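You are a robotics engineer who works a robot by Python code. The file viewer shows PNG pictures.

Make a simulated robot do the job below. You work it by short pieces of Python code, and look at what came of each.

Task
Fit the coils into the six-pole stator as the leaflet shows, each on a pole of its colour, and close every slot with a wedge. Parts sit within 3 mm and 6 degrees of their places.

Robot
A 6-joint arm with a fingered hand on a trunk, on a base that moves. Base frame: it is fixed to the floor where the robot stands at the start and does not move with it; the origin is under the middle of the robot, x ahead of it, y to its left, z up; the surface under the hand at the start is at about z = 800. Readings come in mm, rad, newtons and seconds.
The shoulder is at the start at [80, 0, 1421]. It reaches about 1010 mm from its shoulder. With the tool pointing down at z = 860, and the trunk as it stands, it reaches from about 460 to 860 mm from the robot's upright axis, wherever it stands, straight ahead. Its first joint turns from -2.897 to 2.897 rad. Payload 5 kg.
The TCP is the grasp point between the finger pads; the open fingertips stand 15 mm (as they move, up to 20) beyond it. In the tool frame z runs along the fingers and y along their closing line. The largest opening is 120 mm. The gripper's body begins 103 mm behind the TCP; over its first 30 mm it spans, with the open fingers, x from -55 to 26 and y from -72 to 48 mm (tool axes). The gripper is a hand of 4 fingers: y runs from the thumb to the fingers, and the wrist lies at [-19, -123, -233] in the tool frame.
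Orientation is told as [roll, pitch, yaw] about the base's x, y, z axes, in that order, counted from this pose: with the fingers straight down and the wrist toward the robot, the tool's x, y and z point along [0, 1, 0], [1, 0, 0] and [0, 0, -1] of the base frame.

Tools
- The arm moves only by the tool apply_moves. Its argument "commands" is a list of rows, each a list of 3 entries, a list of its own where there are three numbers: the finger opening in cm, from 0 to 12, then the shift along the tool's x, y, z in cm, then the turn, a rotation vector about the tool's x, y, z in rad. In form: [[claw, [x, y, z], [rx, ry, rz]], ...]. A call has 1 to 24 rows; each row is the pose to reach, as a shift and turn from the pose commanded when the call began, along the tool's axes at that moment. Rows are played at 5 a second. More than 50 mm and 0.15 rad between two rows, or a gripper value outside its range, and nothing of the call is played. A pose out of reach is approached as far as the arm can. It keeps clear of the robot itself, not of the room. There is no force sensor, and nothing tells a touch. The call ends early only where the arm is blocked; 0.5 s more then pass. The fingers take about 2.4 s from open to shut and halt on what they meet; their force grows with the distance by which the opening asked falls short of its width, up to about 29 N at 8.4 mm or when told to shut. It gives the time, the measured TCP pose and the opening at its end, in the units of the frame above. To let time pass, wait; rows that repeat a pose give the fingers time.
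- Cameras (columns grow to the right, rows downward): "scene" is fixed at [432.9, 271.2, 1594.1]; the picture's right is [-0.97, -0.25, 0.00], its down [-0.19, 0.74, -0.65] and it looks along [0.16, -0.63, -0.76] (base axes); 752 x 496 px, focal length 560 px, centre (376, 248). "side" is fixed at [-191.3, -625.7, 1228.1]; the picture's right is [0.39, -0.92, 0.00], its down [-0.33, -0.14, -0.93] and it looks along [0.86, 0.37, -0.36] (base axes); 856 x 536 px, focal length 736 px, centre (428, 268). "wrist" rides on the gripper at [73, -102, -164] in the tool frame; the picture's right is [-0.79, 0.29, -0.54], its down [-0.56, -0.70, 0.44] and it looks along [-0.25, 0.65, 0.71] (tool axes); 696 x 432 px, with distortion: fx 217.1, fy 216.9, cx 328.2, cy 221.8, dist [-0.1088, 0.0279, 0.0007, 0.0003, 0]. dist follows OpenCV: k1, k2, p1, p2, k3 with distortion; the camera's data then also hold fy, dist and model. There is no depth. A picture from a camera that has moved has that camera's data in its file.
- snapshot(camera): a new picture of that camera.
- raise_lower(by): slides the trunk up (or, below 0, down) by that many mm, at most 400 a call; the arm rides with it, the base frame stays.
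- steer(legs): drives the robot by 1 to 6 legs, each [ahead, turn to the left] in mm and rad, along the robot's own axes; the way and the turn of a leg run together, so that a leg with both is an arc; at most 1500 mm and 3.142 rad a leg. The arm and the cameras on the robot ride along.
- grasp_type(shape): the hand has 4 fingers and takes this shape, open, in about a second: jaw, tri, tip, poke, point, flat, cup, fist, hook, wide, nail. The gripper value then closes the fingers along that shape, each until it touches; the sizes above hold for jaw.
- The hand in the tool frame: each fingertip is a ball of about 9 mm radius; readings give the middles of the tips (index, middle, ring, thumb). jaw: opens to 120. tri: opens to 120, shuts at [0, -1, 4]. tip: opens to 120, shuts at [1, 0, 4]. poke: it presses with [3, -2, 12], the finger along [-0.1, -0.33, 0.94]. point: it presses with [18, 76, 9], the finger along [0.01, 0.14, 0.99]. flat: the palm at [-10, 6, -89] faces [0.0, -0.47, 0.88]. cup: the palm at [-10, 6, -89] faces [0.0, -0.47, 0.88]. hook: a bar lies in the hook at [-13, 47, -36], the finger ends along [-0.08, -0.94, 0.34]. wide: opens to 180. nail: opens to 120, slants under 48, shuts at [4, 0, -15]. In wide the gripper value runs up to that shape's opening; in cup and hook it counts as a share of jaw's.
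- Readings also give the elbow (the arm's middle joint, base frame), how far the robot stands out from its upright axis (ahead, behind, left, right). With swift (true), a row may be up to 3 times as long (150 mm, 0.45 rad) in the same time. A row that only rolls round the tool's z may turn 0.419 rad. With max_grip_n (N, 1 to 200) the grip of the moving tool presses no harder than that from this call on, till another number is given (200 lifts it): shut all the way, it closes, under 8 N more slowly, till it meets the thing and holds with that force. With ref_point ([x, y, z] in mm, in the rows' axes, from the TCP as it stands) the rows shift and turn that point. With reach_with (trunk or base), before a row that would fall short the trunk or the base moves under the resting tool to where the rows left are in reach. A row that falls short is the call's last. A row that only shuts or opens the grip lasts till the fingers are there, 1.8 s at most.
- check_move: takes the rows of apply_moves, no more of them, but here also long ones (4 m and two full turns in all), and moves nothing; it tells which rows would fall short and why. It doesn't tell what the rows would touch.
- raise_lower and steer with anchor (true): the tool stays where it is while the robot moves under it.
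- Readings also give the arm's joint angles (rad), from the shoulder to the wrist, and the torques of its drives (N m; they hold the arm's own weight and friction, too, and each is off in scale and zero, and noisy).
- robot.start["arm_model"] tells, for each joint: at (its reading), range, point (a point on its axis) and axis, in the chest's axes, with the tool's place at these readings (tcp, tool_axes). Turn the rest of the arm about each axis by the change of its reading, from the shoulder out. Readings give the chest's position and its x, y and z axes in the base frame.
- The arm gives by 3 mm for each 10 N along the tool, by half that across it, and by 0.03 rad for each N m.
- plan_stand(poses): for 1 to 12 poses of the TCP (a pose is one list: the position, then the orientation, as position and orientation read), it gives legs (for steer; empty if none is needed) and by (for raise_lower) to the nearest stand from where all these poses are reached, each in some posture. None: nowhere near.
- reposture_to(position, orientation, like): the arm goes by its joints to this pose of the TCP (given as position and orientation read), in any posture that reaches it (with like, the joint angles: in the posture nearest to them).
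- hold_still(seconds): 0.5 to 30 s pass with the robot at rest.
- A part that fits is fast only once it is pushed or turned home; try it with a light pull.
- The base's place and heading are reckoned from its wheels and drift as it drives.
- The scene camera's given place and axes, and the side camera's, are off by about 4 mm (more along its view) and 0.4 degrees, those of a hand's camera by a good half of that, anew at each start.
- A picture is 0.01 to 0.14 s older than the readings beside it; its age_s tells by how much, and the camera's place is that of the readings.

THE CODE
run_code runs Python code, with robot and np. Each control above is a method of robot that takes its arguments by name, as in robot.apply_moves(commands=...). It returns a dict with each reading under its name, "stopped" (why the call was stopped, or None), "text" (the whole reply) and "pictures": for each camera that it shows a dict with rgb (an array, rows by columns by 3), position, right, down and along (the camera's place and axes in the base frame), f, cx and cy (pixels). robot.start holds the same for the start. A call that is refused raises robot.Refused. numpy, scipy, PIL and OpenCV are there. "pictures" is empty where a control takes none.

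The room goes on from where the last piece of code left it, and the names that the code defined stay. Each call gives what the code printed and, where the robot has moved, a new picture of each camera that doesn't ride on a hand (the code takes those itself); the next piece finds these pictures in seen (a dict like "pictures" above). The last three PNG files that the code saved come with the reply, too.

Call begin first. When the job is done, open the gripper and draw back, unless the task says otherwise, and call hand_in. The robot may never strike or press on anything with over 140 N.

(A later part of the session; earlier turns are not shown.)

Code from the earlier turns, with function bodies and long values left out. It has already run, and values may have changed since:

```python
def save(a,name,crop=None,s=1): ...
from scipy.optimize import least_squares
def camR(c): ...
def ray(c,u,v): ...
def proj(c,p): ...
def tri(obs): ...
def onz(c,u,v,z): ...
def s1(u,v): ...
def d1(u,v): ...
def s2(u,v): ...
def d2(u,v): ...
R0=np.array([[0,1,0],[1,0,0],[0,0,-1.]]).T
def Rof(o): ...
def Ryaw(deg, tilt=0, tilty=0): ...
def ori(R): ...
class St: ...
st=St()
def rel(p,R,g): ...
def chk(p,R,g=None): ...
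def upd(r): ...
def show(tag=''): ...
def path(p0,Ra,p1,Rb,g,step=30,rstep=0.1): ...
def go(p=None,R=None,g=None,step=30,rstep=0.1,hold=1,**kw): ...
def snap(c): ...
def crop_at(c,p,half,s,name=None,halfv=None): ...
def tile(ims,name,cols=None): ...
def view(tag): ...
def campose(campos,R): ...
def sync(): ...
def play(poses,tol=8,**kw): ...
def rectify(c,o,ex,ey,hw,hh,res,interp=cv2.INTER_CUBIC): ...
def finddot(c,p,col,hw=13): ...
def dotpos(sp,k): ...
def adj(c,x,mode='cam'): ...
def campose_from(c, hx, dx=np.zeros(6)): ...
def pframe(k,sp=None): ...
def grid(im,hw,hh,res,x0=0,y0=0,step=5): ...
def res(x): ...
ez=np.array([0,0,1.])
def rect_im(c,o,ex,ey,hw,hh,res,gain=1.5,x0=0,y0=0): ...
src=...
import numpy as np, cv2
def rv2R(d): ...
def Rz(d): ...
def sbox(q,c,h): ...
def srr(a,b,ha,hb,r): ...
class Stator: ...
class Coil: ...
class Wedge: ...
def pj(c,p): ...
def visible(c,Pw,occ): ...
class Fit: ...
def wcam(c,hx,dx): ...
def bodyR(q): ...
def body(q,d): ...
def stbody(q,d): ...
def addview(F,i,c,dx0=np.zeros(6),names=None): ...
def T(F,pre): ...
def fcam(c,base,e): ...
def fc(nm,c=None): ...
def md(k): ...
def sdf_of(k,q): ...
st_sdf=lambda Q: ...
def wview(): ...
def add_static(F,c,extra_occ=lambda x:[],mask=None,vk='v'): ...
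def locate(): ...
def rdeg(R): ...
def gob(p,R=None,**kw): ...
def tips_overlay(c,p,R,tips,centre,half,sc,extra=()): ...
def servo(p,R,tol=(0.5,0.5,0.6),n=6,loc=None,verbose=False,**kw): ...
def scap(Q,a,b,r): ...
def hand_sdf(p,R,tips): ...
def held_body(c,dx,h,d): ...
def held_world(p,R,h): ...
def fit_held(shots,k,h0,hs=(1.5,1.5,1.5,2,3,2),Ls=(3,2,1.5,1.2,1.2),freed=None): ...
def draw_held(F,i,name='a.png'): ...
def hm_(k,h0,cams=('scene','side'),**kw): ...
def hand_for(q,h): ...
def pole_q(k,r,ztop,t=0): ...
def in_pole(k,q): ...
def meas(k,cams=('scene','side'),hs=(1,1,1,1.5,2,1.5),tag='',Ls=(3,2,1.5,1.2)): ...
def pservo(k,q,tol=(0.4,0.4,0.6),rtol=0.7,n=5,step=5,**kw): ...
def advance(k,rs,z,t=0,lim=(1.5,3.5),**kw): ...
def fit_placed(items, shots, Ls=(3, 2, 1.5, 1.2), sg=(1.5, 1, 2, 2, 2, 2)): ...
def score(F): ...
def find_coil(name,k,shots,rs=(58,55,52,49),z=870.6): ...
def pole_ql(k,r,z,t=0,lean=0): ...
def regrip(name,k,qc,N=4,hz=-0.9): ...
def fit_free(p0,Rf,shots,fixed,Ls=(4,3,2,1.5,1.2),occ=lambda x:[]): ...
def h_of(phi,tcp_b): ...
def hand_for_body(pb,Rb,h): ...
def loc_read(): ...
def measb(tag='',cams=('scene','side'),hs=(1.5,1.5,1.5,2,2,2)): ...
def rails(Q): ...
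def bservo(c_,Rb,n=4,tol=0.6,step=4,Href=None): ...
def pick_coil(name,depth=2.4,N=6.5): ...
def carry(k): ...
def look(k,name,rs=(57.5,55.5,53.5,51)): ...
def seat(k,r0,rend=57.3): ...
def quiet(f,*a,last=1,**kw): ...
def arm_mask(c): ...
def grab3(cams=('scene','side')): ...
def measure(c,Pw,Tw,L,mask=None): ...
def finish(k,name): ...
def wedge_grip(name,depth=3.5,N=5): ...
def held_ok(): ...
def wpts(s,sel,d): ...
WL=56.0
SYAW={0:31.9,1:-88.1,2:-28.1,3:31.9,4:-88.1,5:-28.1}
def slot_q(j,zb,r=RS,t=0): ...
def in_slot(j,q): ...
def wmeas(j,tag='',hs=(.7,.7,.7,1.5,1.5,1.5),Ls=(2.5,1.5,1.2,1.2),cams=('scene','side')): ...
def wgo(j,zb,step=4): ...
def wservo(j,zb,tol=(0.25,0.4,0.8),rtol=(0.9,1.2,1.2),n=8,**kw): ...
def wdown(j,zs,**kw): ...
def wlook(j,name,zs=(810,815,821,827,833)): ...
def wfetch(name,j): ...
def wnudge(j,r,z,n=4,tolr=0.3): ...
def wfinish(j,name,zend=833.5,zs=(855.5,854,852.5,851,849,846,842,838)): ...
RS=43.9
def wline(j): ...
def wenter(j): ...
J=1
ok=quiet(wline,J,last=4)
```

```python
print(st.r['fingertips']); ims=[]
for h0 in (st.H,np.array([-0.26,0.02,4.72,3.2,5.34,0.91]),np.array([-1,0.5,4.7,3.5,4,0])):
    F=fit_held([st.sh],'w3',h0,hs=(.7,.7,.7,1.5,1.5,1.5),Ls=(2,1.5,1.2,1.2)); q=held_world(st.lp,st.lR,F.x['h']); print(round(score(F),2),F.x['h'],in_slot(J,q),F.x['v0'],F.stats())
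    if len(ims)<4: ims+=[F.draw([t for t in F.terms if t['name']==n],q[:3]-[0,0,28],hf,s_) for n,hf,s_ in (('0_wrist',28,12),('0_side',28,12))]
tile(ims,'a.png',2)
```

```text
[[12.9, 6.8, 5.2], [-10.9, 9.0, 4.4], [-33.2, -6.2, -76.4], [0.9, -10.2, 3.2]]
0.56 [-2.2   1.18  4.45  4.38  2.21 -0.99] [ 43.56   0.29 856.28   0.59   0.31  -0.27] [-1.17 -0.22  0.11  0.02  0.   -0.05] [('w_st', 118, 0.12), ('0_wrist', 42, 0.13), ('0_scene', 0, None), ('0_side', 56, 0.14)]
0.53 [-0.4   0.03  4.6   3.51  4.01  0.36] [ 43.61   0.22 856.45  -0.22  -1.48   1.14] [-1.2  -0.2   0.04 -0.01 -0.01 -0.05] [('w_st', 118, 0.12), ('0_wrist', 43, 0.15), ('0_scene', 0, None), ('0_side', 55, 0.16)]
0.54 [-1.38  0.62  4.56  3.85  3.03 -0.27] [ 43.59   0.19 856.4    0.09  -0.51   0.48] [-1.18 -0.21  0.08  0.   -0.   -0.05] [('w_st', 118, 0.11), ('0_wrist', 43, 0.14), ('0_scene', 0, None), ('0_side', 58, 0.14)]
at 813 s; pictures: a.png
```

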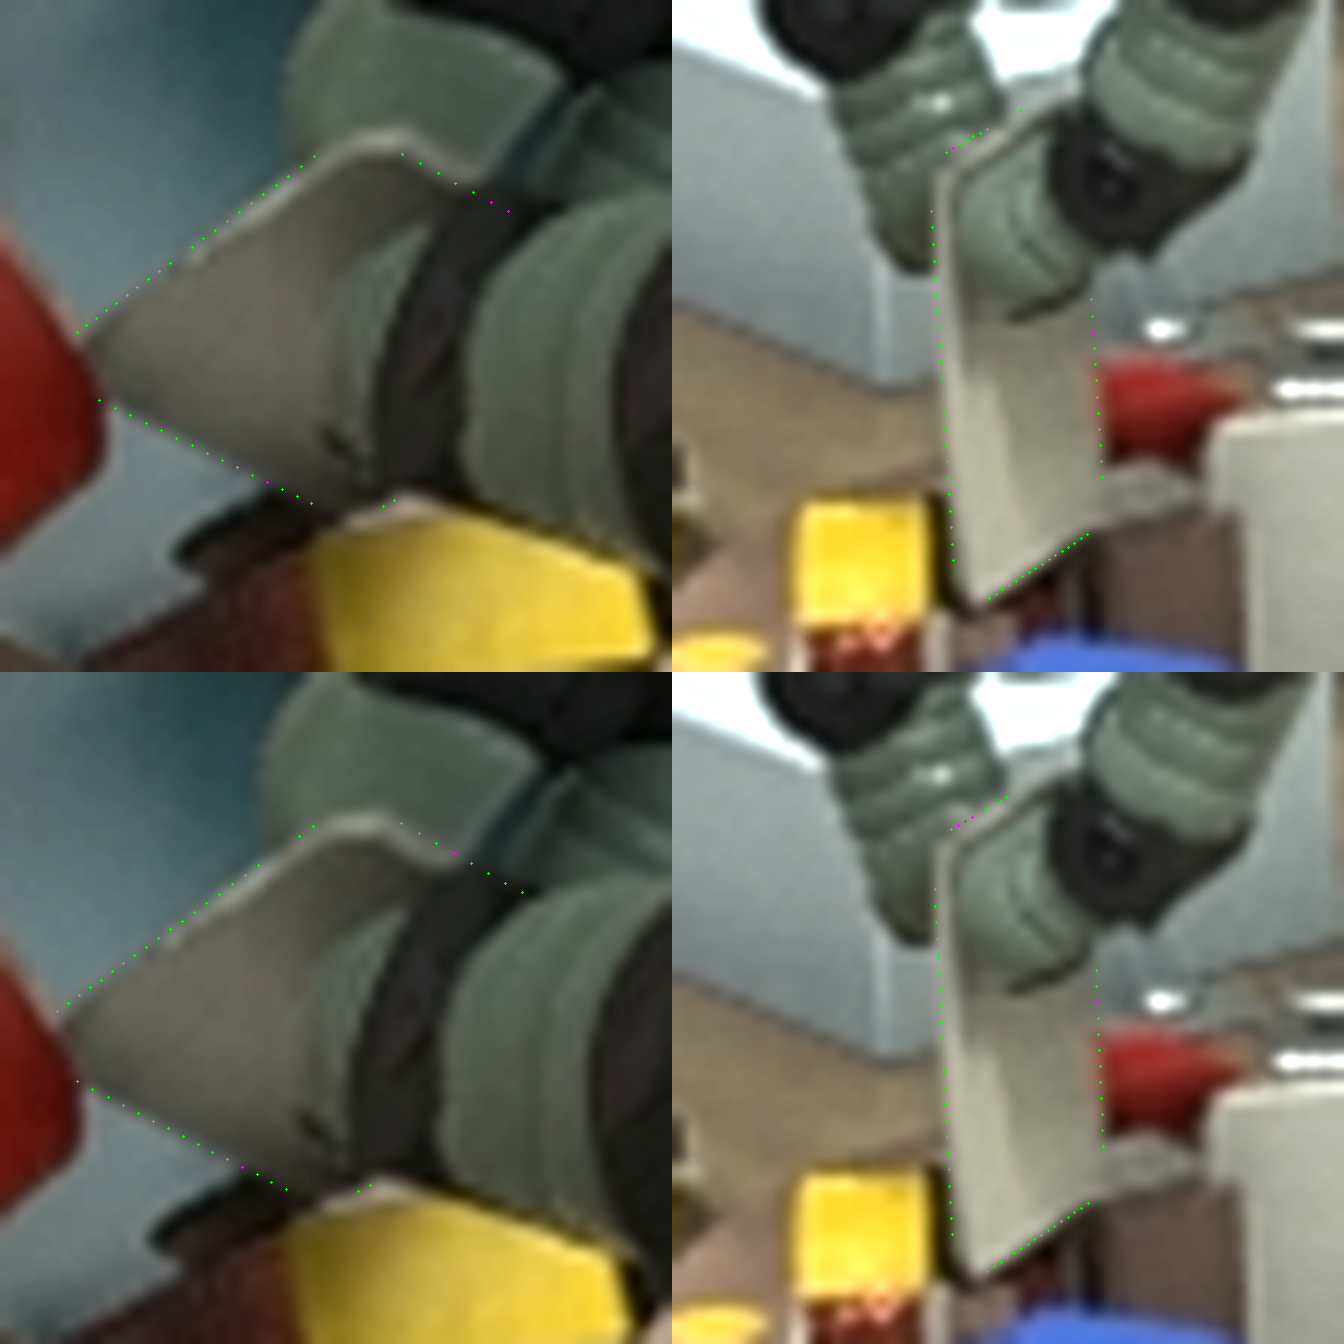

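```python
st.HA=np.array([-0.2,0.05])
def wmeas(j,tag='',hs=None,Ls=(2,1.5,1.2,1.2),cams=('scene','side')):
    sh=grab3(cams); h0=st.H.copy()
    if hs is None: h0[:2]=st.HA; hs=(.15,.25,.7,1.5,1.5,1.5); anch=True
    else: anch=False
    F=fit_held([sh],st.k,h0,hs=hs,Ls=Ls); st.H=F.x['h'].copy(); st.q=held_world(st.lp,st.lR,st.H); st.sh=sh; st.d=in_slot(j,st.q)
    if not anch: st.HA=st.H[:2].copy()
    print(tag,'foot',st.d,'h',st.H,[a[1:] for a in F.stats() if a[0][0]=='0']); return st.d
st.H=np.array([-0.4,0.03,4.6,3.51,4.01,0.36]); wmeas(J); print(wservo(J,856.6,tol=(.35,.55,.9),n=8)); ok=wenter(J); print(ok)
```

```text
foot [ 43.59   0.35 856.42  -0.12  -1.6    1.02] h [-0.24  0.02  4.51  3.61  4.12  0.25] [(43, 0.15), (0, None), (54, 0.14)]
 foot [ 44.08   0.2  856.74  -0.01  -0.36   0.16] h [-0.23 -0.    4.45  3.85  4.16  0.32] [(42, 0.14), (0, None), (57, 0.16)]
True
z855.2 foot [ 43.45   1.03 856.35   0.14  -0.48   0.3 ] h [-0.19  0.    4.38  3.93  4.14  0.24] [(42, 0.15), (0, None), (56, 0.2)]
z853.9 foot [ 44.67   0.57 853.93  -0.14  -0.52  -0.47] h [-0.21  0.08  4.57  3.68  4.16 -0.42] [(41, 0.26), (0, None), (56, 0.18)]
nudge foot [ 43.48   0.36 854.51  -0.63  -0.34  -0.48] h [-0.23  0.03  4.36  3.19  3.98 -0.48] [(43, 0.21), (0, None), (56, 0.16)]
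nudge foot [ 43.58  -0.24 853.57  -0.55  -0.35  -0.07] h [-0.23  0.04  4.31  3.27  3.98 -0.04] [(40, 0.17), (0, None), (55, 0.15)]
True
at 817 s; pictures: scene, side
```

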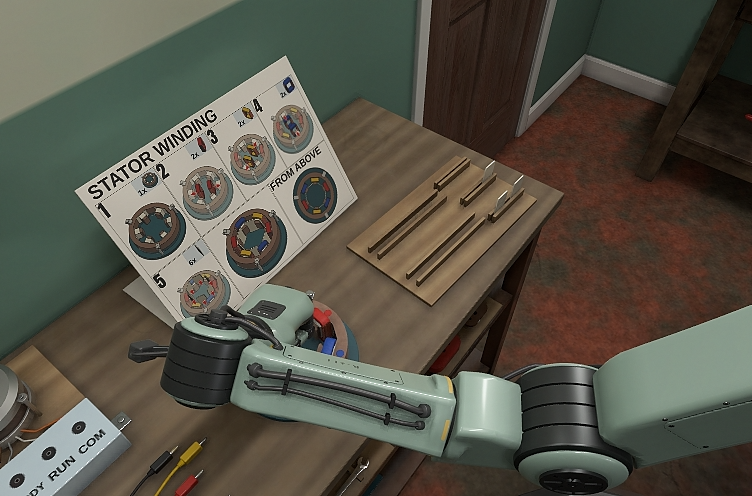

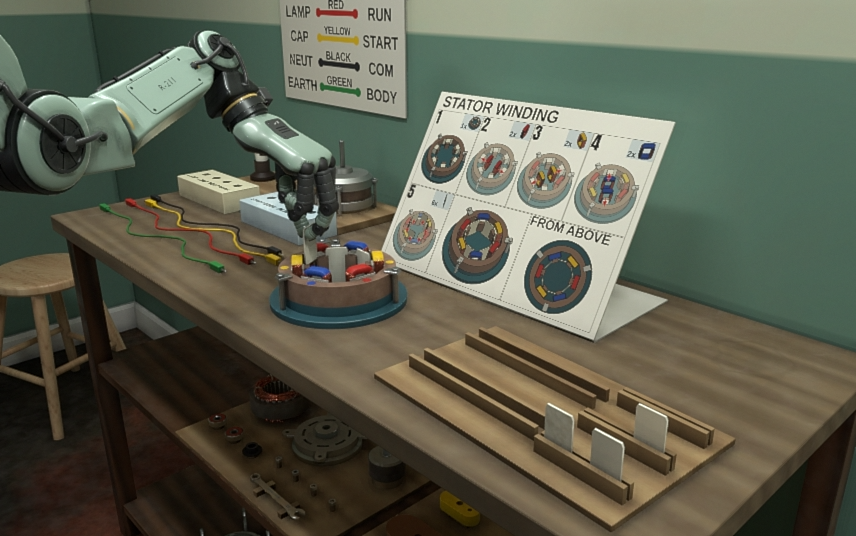

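```python
ok=wfinish(J,'w3',830,(852.3,851,849.5,847.5,845,842,838,834))
```

```text
z852.3 foot [ 43.59  -0.37 851.81  -0.41  -0.35  -0.04] h [-0.24  0.03  4.31  3.4   3.96 -0.01] [(37, 0.16), (0, None), (53, 0.16)]
z851 foot [ 44.07   0.22 850.98  -0.18  -0.4    0.17] h [-0.27 -0.    4.48  3.63  4.02  0.11] [(37, 0.17), (0, None), (51, 0.19)]
z849.5 foot [ 43.93   0.12 849.87  -0.35  -0.39  -0.02] h [-0.24  0.02  4.47  3.47  4.01  0.  ] [(38, 0.18), (0, None), (50, 0.2)]
z847.5 foot [ 44.     0.01 847.1   -0.68  -0.44   0.  ] h [-0.29  0.06  4.68  3.14  4.06  0.01] [(34, 0.19), (0, None), (48, 0.16)]
z845 foot [ 44.     0.78 845.59  -0.88  -0.45  -0.86] h [-0.3   0.07  4.85  2.97  4.03 -0.85] [(33, 0.22), (0, None), (43, 0.19)]
z842 foot [ 44.12   1.5  841.93  -0.74  -1.68  -1.73] h [-0.18 -0.18  5.04  3.16  5.27 -1.72] [(31, 0.09), (0, None), (33, 0.19)]
z838 foot [ 44.77   0.76 838.74   0.69  -3.21  -1.2 ] h [-0.19 -0.28  5.35  4.55  6.84 -1.05] [(31, 0.19), (0, None), (34, 0.28)]
caught? [ 0.03 -0.32  1.04  1.28  2.86 -1.01]
at 822 s; pictures: scene, side, a.png
```

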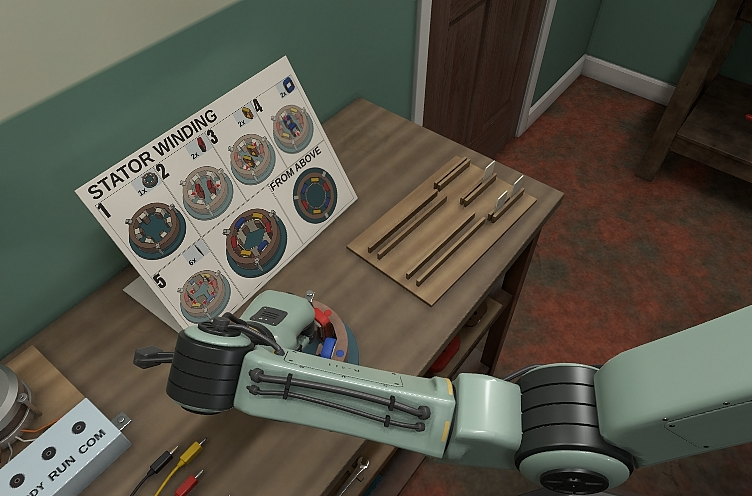

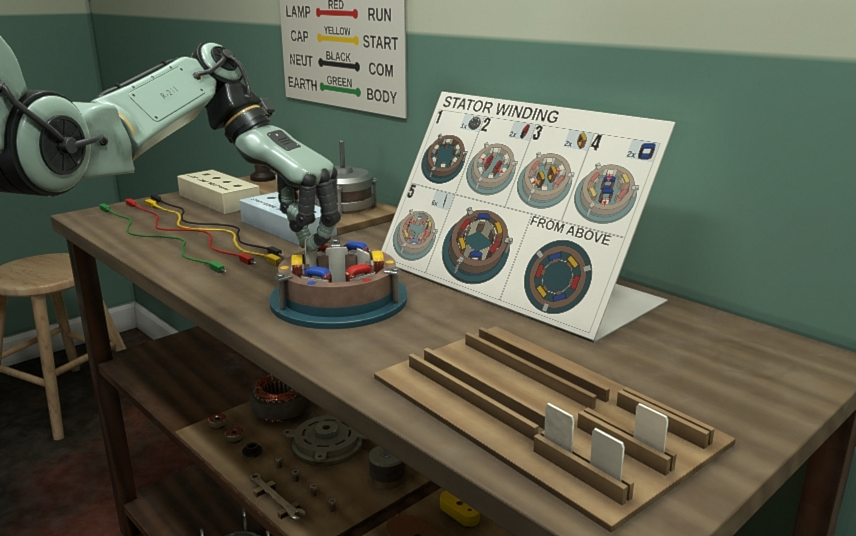

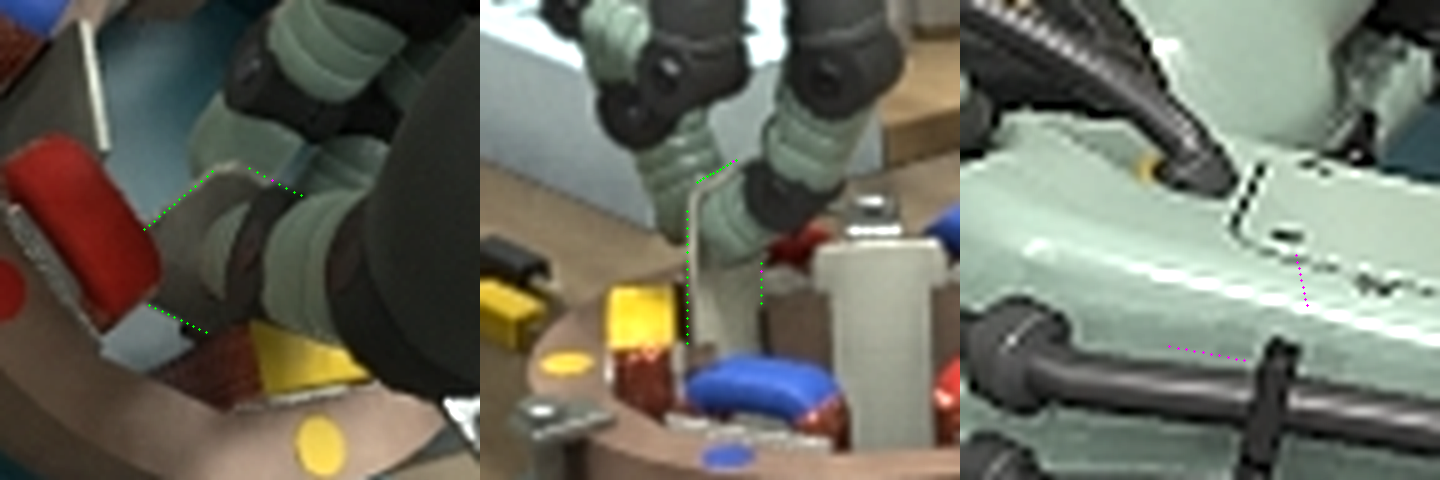

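```python
def wdown(j,zs,**kw):
    O,er,et=pframe(j+0.5); Href=st.H.copy()
    for z in zs:
        d=st.d; e=d[:3]-[RS,0,z]
        if d[2]>851.5: cor=(er*np.clip(e[0],-.6,.6)+et*np.clip(e[1],-.6,.6))*0.6
        else:
            top=st.q[:3]-O; cor=(er*np.clip(top@er-44.0,-2,2)+et*np.clip(top@et,-1.5,1.5))*0.6
        gob(st.tp-cor-ez*e[2],step=1.5 if z>848 else 3,hold=2); wmeas(j,'z%g'%z,**kw)
        dh=st.H-Href
        if dh[2]>1.2 or abs(st.d[4])>3.5 or st.d[2]>z+1.6: print('caught?',dh); return False
    return True
ok=wfinish(J,'w3',830.5,(838.7,838.5,834.5))
```

```text
z838.7 foot [ 47.39  -1.67 838.72   0.83  -3.8    0.75] h [-0.17  0.26  5.43  4.57  7.56  0.89] [(25, 0.36), (0, None), (28, 0.13)]
caught? [0.02 0.54 0.08 0.03 0.73 1.94]
at 823 s; pictures: scene, side, a.png
```

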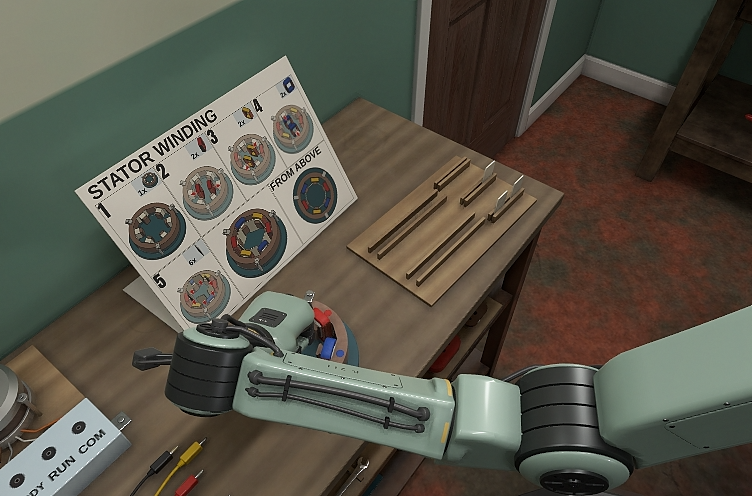

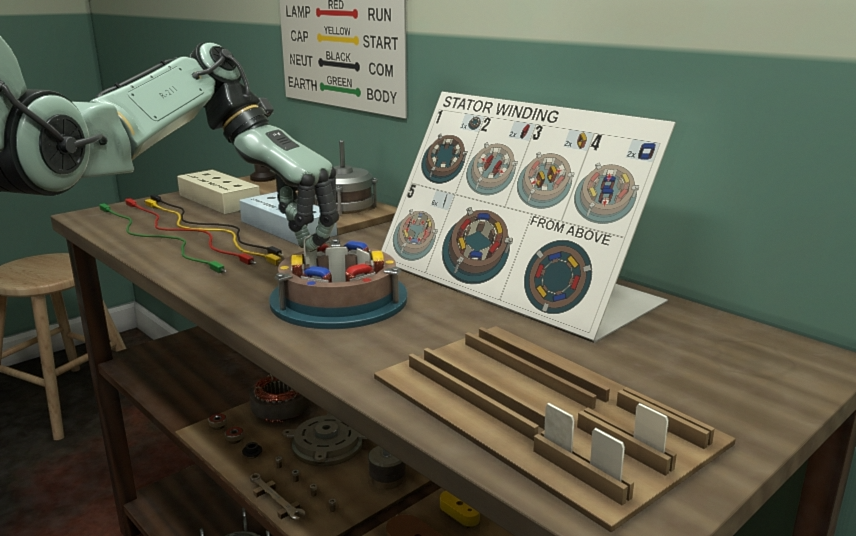

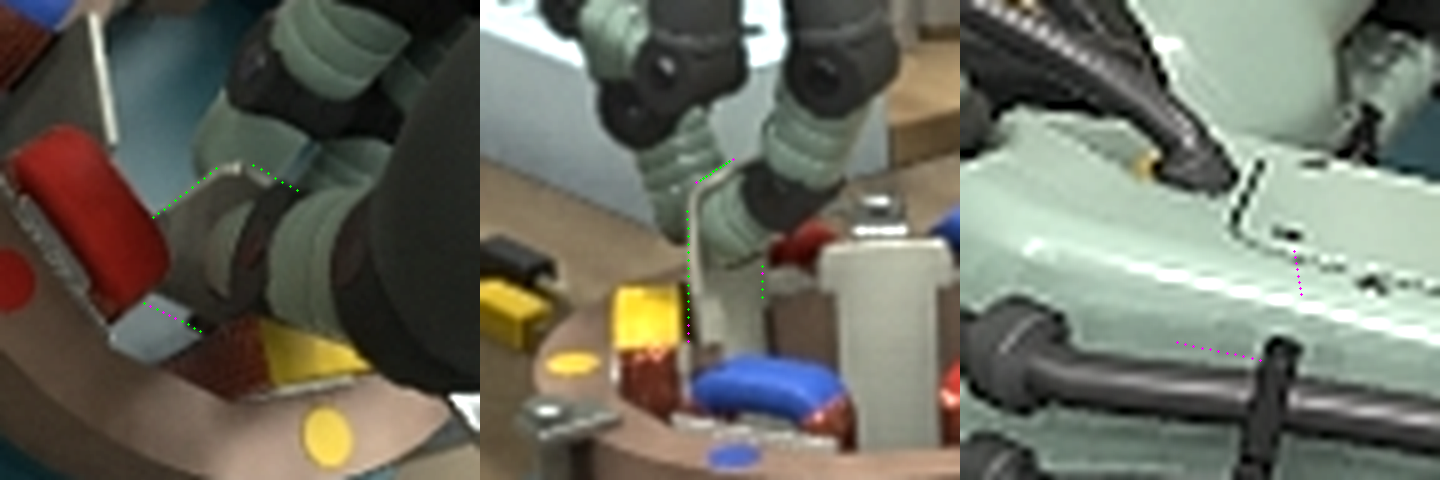

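```python
def h_in_groove(j,p,R,H):
    O,er,et=pframe(j+0.5); Hf=R@R0; top=p+Hf@H[:3]; foot=O+er*44.0; foot[2]=top[2]-WL; up=(top-foot)/np.linalg.norm(top-foot)
    n=Rz(SYAW[j])[:,0]; y=np.cross(up,n); y/=np.linalg.norm(y); Rb=np.c_[np.cross(y,up),y,up]
    o=least_squares(lambda a:rdeg(bodyR(np.r_[0,0,0,a]).T@Hf.T@Rb),H[3:]); return np.r_[H[:3],o.x]
h0=h_in_groove(J,st.lp,st.lR,np.r_[st.HA,4.7,st.H[3:]]); print(h0,score(st.F))
F=fit_held([st.sh],'w3',h0,hs=(.15,.25,.7,1.5,1.5,1.5),Ls=(1.5,1.2,1.2)); q=held_world(st.lp,st.lR,F.x['h']); print(score(F),F.x['h'],in_slot(J,q),F.stats()); draw_held(F,0);
```

```text
[-0.2   0.05  4.7   3.81  4.11 -0.71] 0.37653809317997544
0.4921951790480964 [-0.18  0.05  5.36  3.82  4.13 -1.27] [ 44.08   0.54 838.58  -0.01  -0.36  -1.3 ] [('w_st', 104, 0.12), ('0_wrist', 28, 0.24), ('0_scene', 0, None), ('0_side', 34, 0.16)]
at 823 s; pictures: a.png
```

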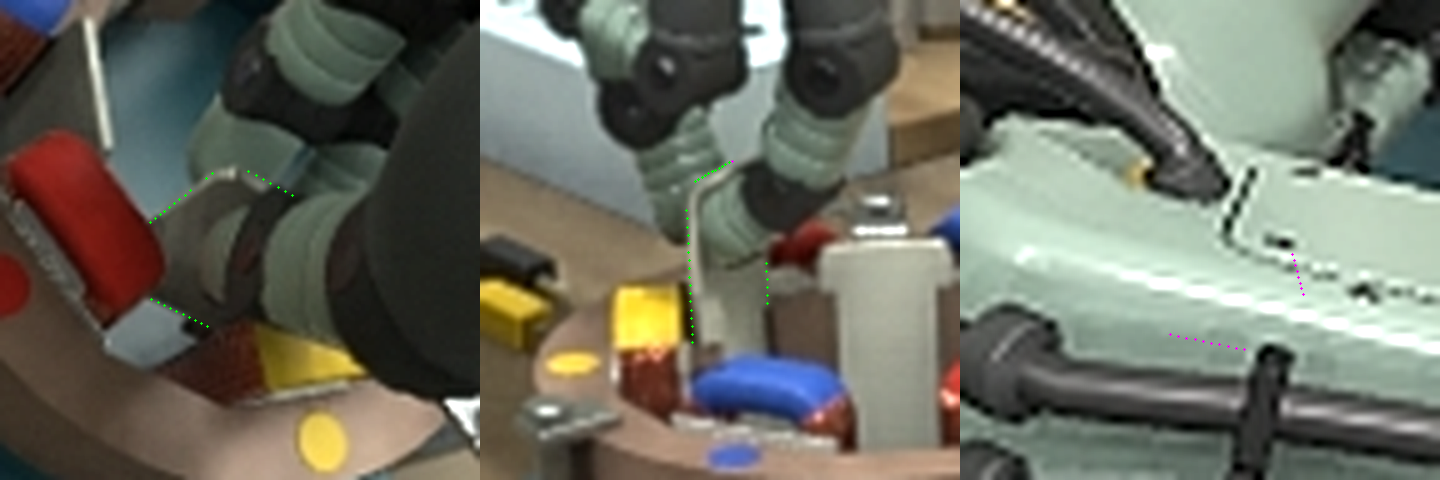

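```python
st.H=F.x['h'].copy(); st.q=q; st.d=in_slot(J,q)
_wmeas=wmeas
def wmeas(j,tag='',**kw):
    if tag.startswith('z') and float(tag[1:])<847:
        p,R=locate(); st.H=h_in_groove(j,p,R,np.r_[st.HA,st.H[2:]]); kw['Ls']=(1.5,1.2,1.2)
    return _wmeas(j,tag,**kw)
ok=wfinish(J,'w3',831,(835,))
```

```text
z835 foot [ 44.27   1.39 835.08   0.87  -0.19  -1.69] h [-0.15 -0.02  5.39  4.74  3.95 -1.59] [(25, 0.14), (0, None), (31, 0.3)]
z831 foot [ 44.31   1.25 830.95  -0.9   -0.25  -1.68] h [-0.2  -0.02  5.02  2.99  3.86 -1.73] [(24, 0.28), (0, None), (31, 0.19)]
w3 score 0.57 [ 44.45  -0.26 810.63  -0.2   -0.19   0.25]
at 829 s; pictures: scene, side, a.png
```

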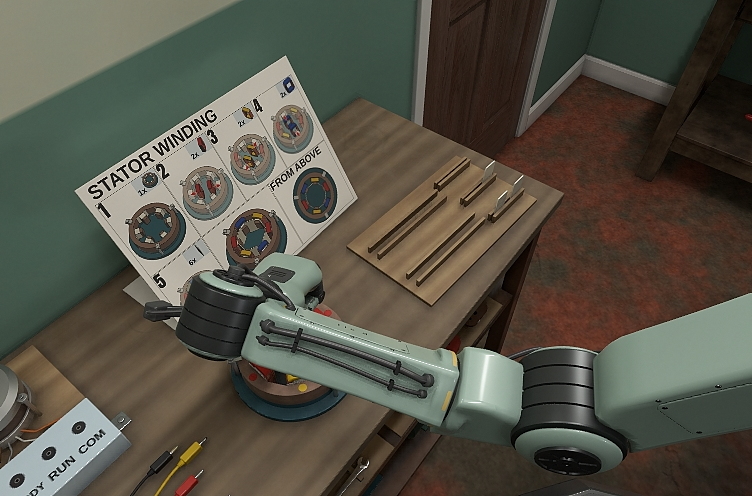

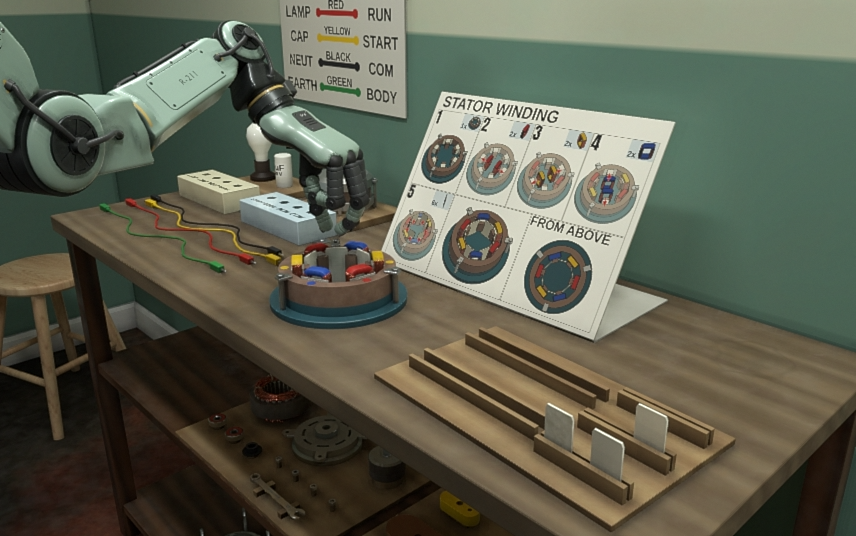

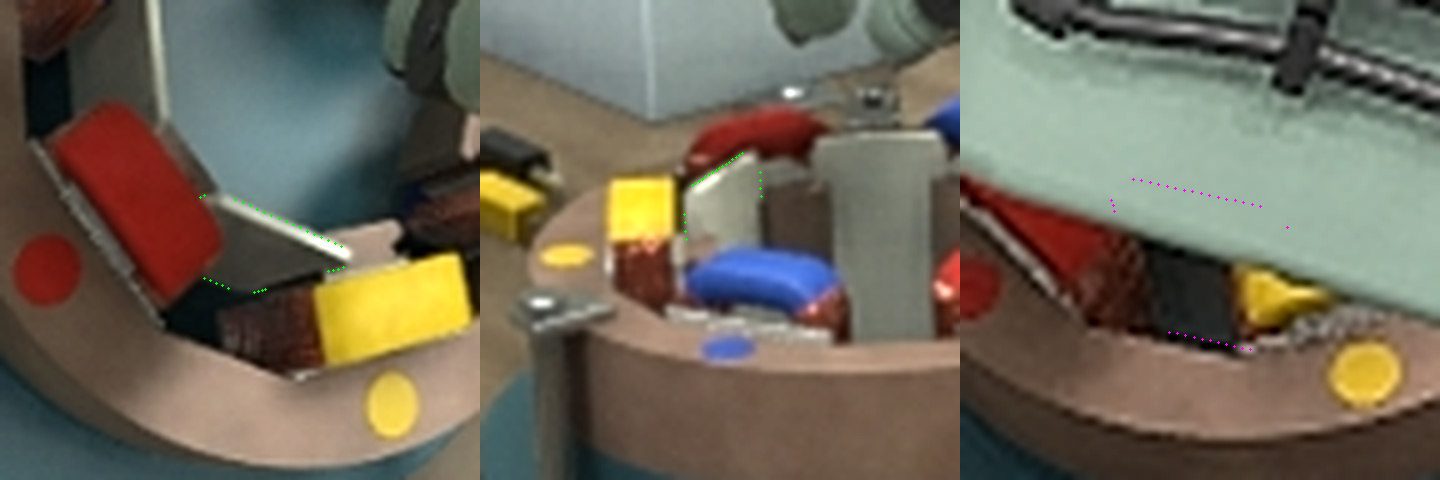

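```python
J=4; quiet(wfetch,'w4',J,last=4); ok=quiet(wline,J,last=4); print(ok)
if ok: ok=wenter(J); print(ok)
draw_held(st.F,0);
```

```text
t 843.1 open 0.2 h [ 2.38  0.46  3.81 -0.58  4.91 -0.28] world [ 435.15 -585.87  885.05  -27.77    4.48   -0.24] [(47, 0.13), (61, 0.07), (57, 0.16)]
t 845.0 open 0.2 h [ 2.3   0.6   4.56 -0.72  5.12 -0.29] world [ 434.74 -586.53  935.89  -27.95    4.75   -0.31] [(48, 0.25), (61, 0.17), (59, 0.12)]
over foot [ -2.29  -1.66 882.93  41.91   3.48   3.9 ] h [ 2.04  0.62  4.56 -0.9   5.1  -0.5 ] [(51, 0.08), (50, 0.07), (64, 0.09)]
turned foot [ -3.38   0.5  880.42  -1.84   4.87   0.48] h [ 2.08  0.68  4.   -1.62  4.92 -0.75] [(50, 0.07), (0, None), (56, 0.34)]
 foot [ 43.2    0.06 874.67   0.75   0.04  -0.56] h [ 1.87  0.35  4.57 -0.65  5.01 -0.23] [(49, 0.15), (0, None), (53, 0.18)]
 foot [ 44.28   0.39 875.45   0.56  -0.02  -0.63] h [ 1.89  0.35  4.44 -0.83  4.96 -0.17] [(49, 0.12), (0, None), (55, 0.24)]
low foot [ 43.4    0.69 858.02   0.44   0.07  -0.32] h [ 1.86  0.62  4.66 -0.94  5.02 -0.49] [(51, 0.15), (0, None), (43, 0.23)]
 foot [ 43.68  -0.25 856.93   0.14   0.13  -0.19] h [ 1.91  0.72  4.59 -1.23  5.07 -0.66] [(50, 0.14), (0, None), (45, 0.17)]
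True
z855.2 foot [ 43.67  -0.14 854.63   0.5    0.11  -0.32] h [ 1.88  0.56  4.7  -0.89  5.06 -0.51] [(51, 0.15), (0, None), (41, 0.24)]
z853.9 foot [ 43.73  -0.15 853.35   0.46   0.12  -0.26] h [ 1.89  0.57  4.65 -0.92  5.06 -0.57] [(51, 0.16), (0, None), (39, 0.21)]
True
at 867 s; pictures: scene, side, a.png
```

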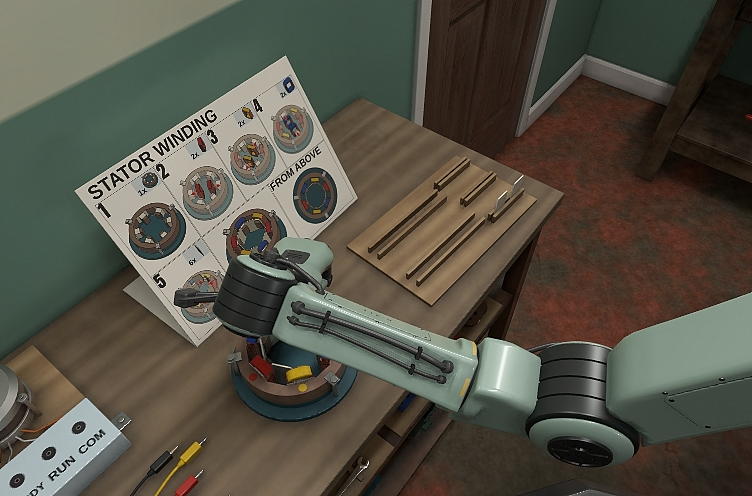

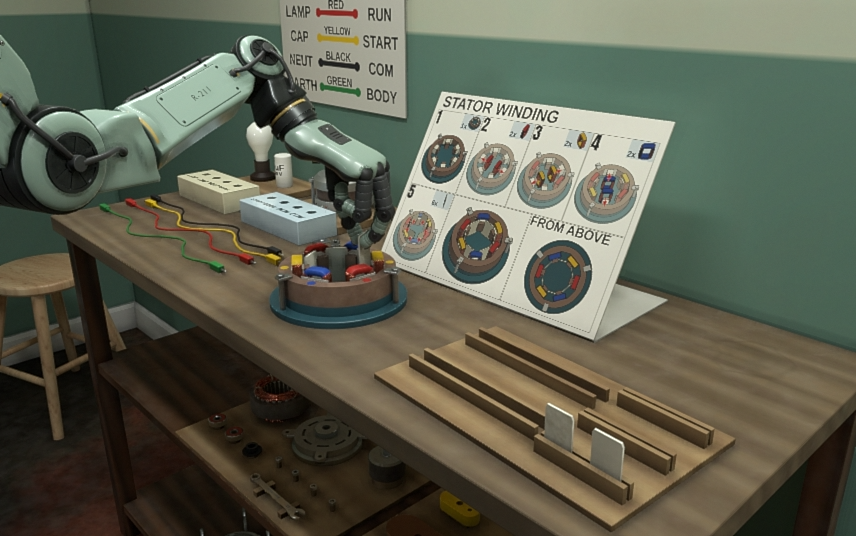

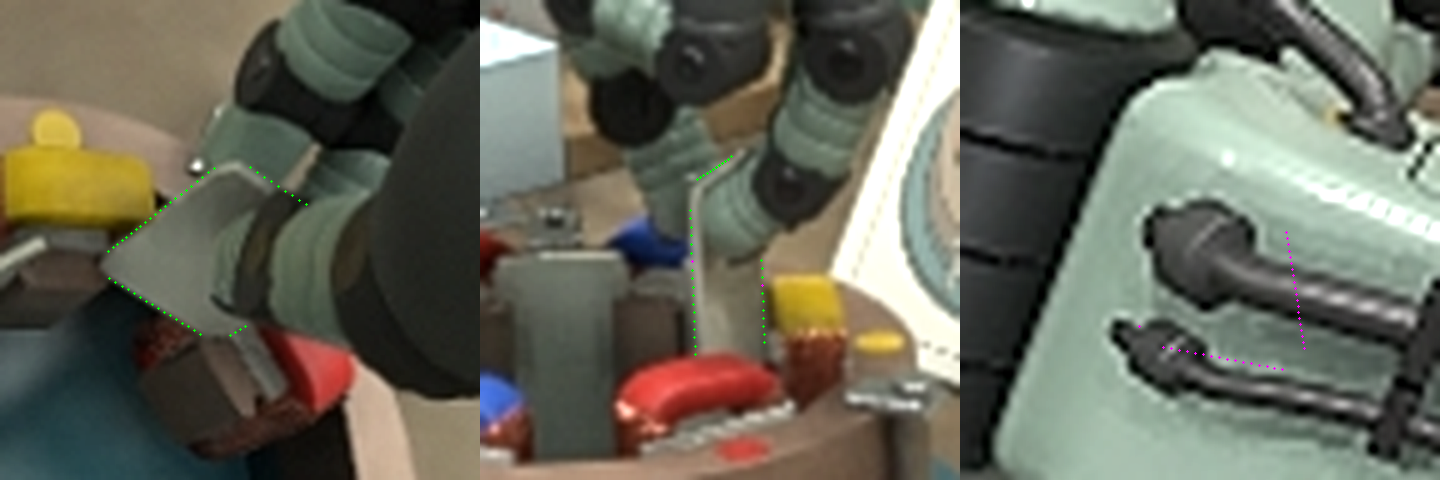

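```python
ok=wfinish(J,'w4',834,(852,850.5,849,847.5,845,842,838))
```

```text
z852 foot [ 43.66  -0.39 852.32   0.14   0.2    0.24] h [ 1.91  0.7   4.7  -1.24  5.14 -1.09] [(50, 0.14), (0, None), (40, 0.19)]
z850.5 foot [ 43.84  -0.25 851.28  -0.39   1.15   0.43] h [ 1.96  0.79  4.78 -1.75  6.06 -1.35] [(50, 0.13), (0, None), (41, 0.1)]
z849 foot [ 43.4   -0.06 849.17  -0.     0.47   0.28] h [ 1.94  0.79  4.76 -1.38  5.4  -1.26] [(49, 0.18), (0, None), (36, 0.21)]
z847.5 foot [ 43.7   -0.78 847.87  -0.17   0.49  -0.09] h [ 1.95  0.7   4.63 -1.57  5.44 -0.9 ] [(48, 0.16), (0, None), (37, 0.17)]
z845 foot [ 43.75  -0.32 844.68  -0.6    1.3    0.93] h [ 1.98  0.79  4.63 -1.92  6.22 -1.87] [(44, 0.13), (0, None), (33, 0.14)]
z842 foot [ 43.33  -0.06 841.56  -0.06   0.61   0.4 ] h [ 1.98  0.79  4.73 -1.43  5.54 -1.28] [(43, 0.14), (0, None), (28, 0.11)]
z838 foot [ 43.35   0.26 838.98  -0.32   0.6    0.24] h [ 1.91  0.83  4.86 -1.69  5.54 -1.14] [(41, 0.09), (0, None), (29, 0.11)]
z834 foot [ 43.34  -0.38 833.91  -0.69  -0.07  -0.24] h [ 1.92  0.69  4.76 -2.07  4.85 -0.8 ] [(39, 0.1), (0, None), (27, 0.16)]
w4 score 0.60 [ 43.73   0.08 810.78   0.35  -0.25  -0.33]
at 878 s; pictures: scene, side, a.png
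```

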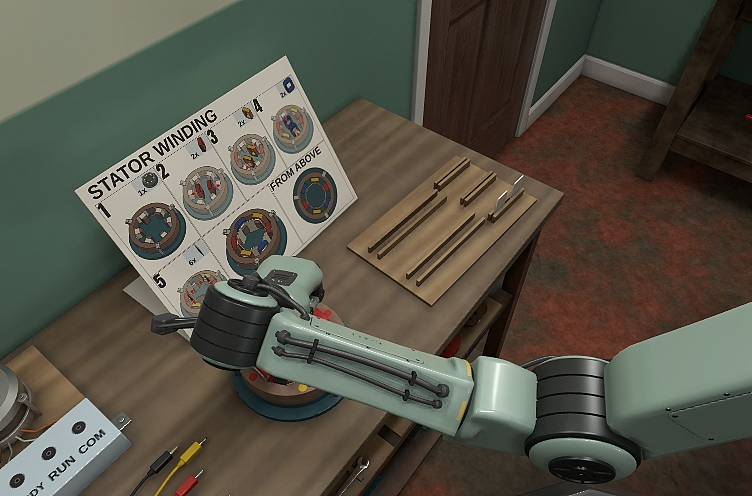

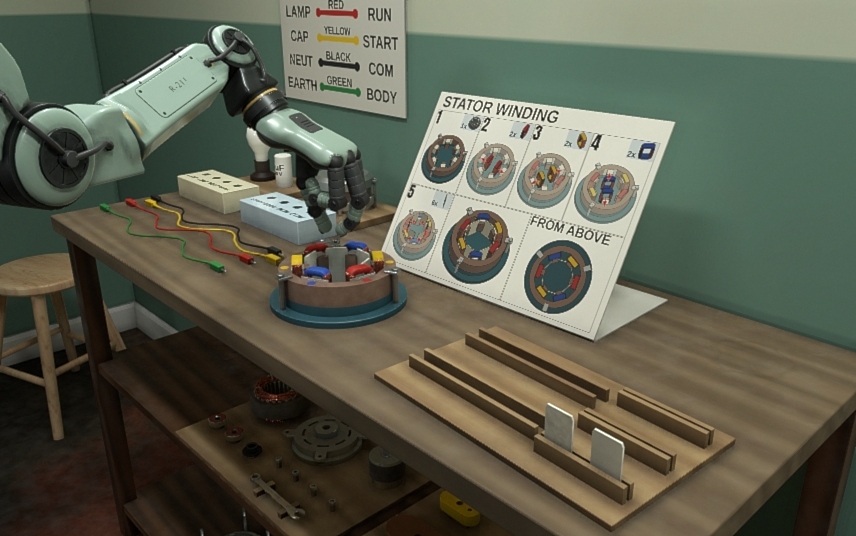

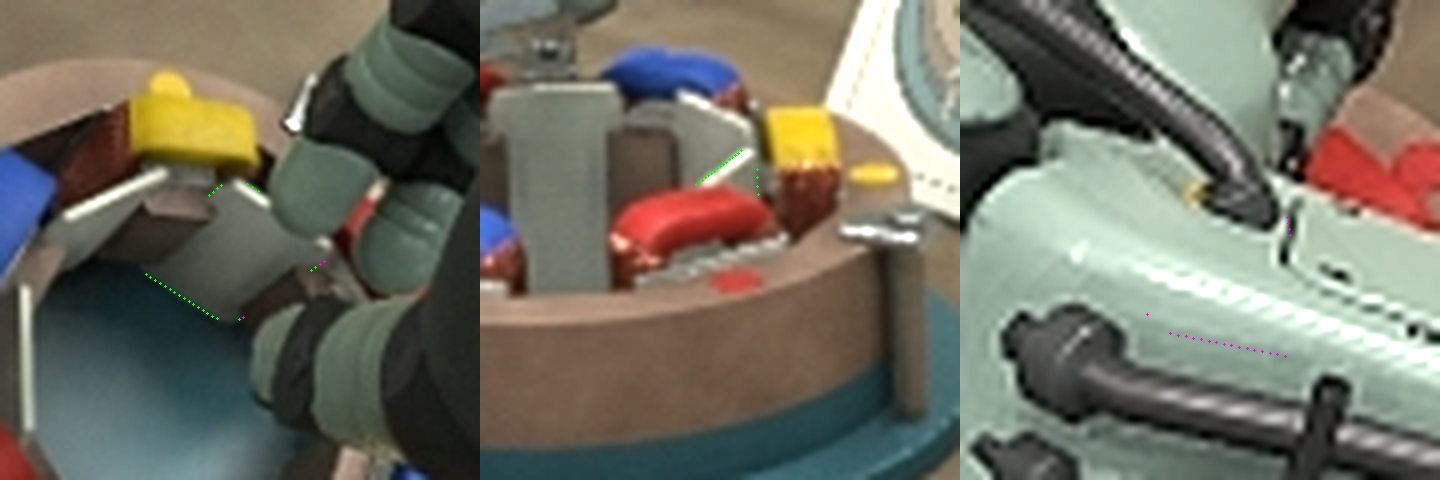

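```python
J=2; quiet(wfetch,'w6',J,last=4); ok=quiet(wline,J,last=4); print(ok)
if ok: ok=wenter(J); print(ok)
draw_held(st.F,0);
```

```text
t 892.7 open 0.1 h [-2.72 -0.24  3.01 -2.97  0.96 -0.49] world [ 369.81 -554.2   885.87  -30.27    0.97   -0.39] [(43, 0.07), (53, 0.14), (56, 0.23)]
t 894.6 open 0.1 h [-3.53 -0.38  2.97 -5.96  0.77  0.12] world [ 372.04 -555.66  936.59  -33.24    0.76    0.04] [(27, 0.16), (52, 0.1), (55, 0.13)]
over foot [  1.06  -2.28 881.62  -4.2    1.08   1.26] h [-3.62 -0.49  3.66 -3.97 -1.01  1.36] [(45, 0.17), (9, 0.08), (54, 0.21)]
turned foot [  1.11  -2.38 881.64  -4.29   1.04   1.32] h [-3.63 -0.51  3.76 -4.06 -0.97  1.42] [(46, 0.17), (9, 0.1), (56, 0.19)]
 foot [ 43.94   1.82 857.77   0.55  -0.25  -0.72] h [-3.56 -0.41  6.1  -1.46  2.1   2.6 ] [(41, 0.21), (0, None), (39, 0.14)]
 foot [ 43.75   1.12 856.61  -0.03  -0.17  -1.49] h [-3.54 -0.43  5.91 -2.03  2.06  1.82] [(43, 0.14), (0, None), (39, 0.21)]
 foot [ 43.9    0.99 856.81   0.14  -0.42  -1.33] h [-3.58 -0.5   5.7  -1.84  2.27  0.66] [(41, 0.15), (0, None), (39, 0.14)]
 foot [ 43.97   0.96 856.14  -0.63   0.05  -1.03] h [-3.55 -0.4   5.58 -2.62  2.25 -0.11] [(42, 0.22), (0, None), (39, 0.13)]
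False
at 921 s; pictures: scene, side, a.png
```

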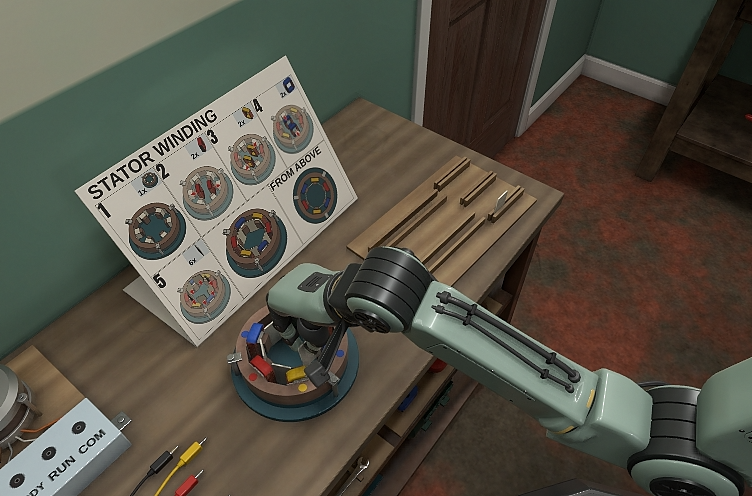

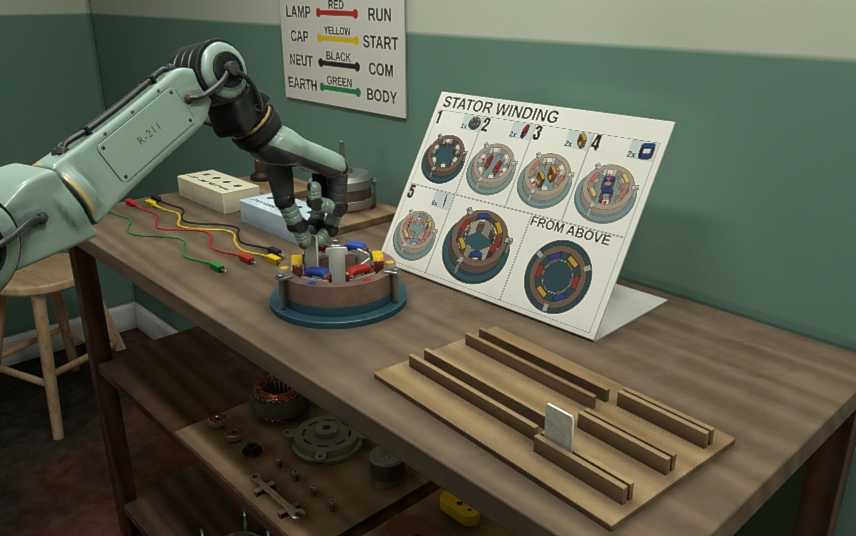

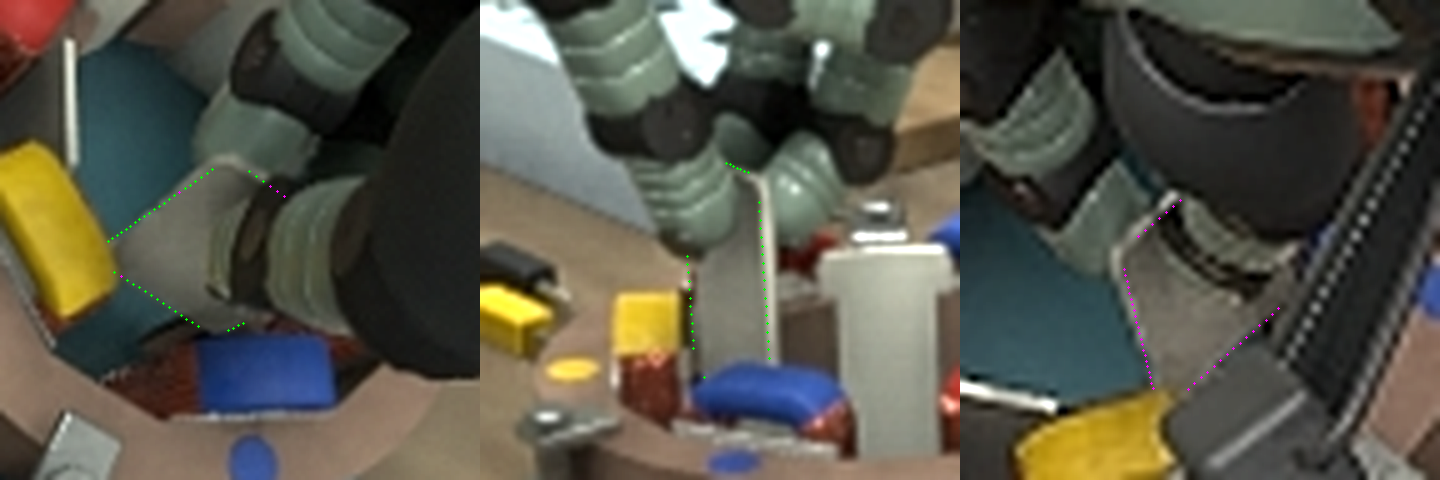

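```python
def wselect(s,cb,d):
    sx=1 if cb[0]>0 else -1; sel=[]
    for (ny,nz,off) in ((1,0,d[0]),(-1,0,d[0]),(0,1,d[1]),(0,-1,d[1])): sel.append(-sx if cb[1]*ny+cb[2]*nz>off else sx)
    return sel+[sx]
def wpts2(s,sel,d):
    Pp,T_=wpts(s,sel,d); k=np.repeat(np.arange(4),[22,22,16,16]); strip=np.array(sel[:4])[k]!=sel[4]
    return Pp,T_*np.where(strip,1.05,1.0)[:,None]
Wedge.select=wselect; Wedge.pts=wpts2
src2=src[src.index('def measure('):src.index('class Fit')].replace('def measure(','def _measure(').replace("    sc=pk*","""    pol=np.linalg.norm(Tw,axis=1)>1.02
    if pol.any():
        out=np.sign(((uv-pj(c,Pw.mean(0)[None]))*n).sum(1)); dl=ndi.gaussian_filter1d(pr.sum(2),2.0,axis=1,order=1,mode='nearest')[:,1:-1]*out[:,None]
        pk&=~(pol[:,None]&(dl>0))
    sc=pk*""")
exec(src2)
def arm_mask(c):
    m=np.zeros(c['rgb'].shape[:2],np.uint8); p,R=st.m,st.mR; wr_=p+R@[-19,-123,-233]; el=np.array(st.r['elbow'])
    segs=[(wr_,el,48,55),(wr_,p+R@[-15,-40,-125],45,36),(p+R@[73,-102,-164],p+R@[40,-85,-200],17,8)]
    for a,b,ra_,rb_ in segs:
        for f in np.linspace(0,1,25):
            q=a+(b-a)*f; z=(c['Rc']@(q-c['position']))[2]
            if z>50: u,v=pj(c,q[None])[0]; cv2.circle(m,(int(u),int(v)),int(c['f']*(ra_+(rb_-ra_)*f)/z),1,-1)
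    return m>0
def wmulti(j,sh=None):
    sh=sh or grab3(); res_=[]
    for hx in (-2.5,-1,0.5,2):
        for ln in (1.5,4.5):
            h0=st.H.copy(); h0[0]=hx; h0[4]=ln; h0[2]=4.5
            F=fit_held([sh],st.k,h0,hs=(1,1,1,2,2,2),Ls=(2.5,1.5,1.2,1.2)); res_.append((score(F),F,st.lp,st.lR))
    res_.sort(key=lambda a:-a[0])
    for s_,F,lp,lR in res_[:4]: print(round(s_,2),F.x['h'],in_slot(j,held_world(lp,lR,F.x['h'])))
    _,F,st.lp,st.lR=res_[0]; st.F=F; st.H=F.x['h'].copy(); st.HA=st.H[:2].copy(); st.q=held_world(st.lp,st.lR,st.H); st.d=in_slot(j,st.q); st.sh=sh
gob(st.tp+[0,0,4],step=2,hold=2); print(st.r['fingertips']); wmulti(J); print(st.F.stats()); draw_held(st.F,0);
```

```text
[[11.2, 7.8, 4.7], [-11.4, 8.4, 4.9], [-32.3, -6.0, -76.1], [0.0, -9.8, 4.3]]
0.61 [-0.03  0.4   3.49 -0.38  4.63 -0.42] [ 42.77   0.55 857.72   1.59  -2.28  -1.38]
0.61 [ 0.09  0.36  3.39 -0.34  4.73 -0.4 ] [ 42.77   0.56 857.68   1.62  -2.38  -1.37]
0.61 [-0.1   0.42  3.56 -0.4   4.56 -0.42] [ 42.77   0.54 857.76   1.56  -2.22  -1.38]
0.61 [ 0.03  0.39  3.44 -0.35  4.68 -0.41] [ 42.77   0.56 857.69   1.61  -2.33  -1.38]
[('w_st', 119, 0.12), ('0_wrist', 47, 0.14), ('0_scene', 21, 0.09), ('0_side', 46, 0.16)]
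at 922 s; pictures: scene, side, a.png
```

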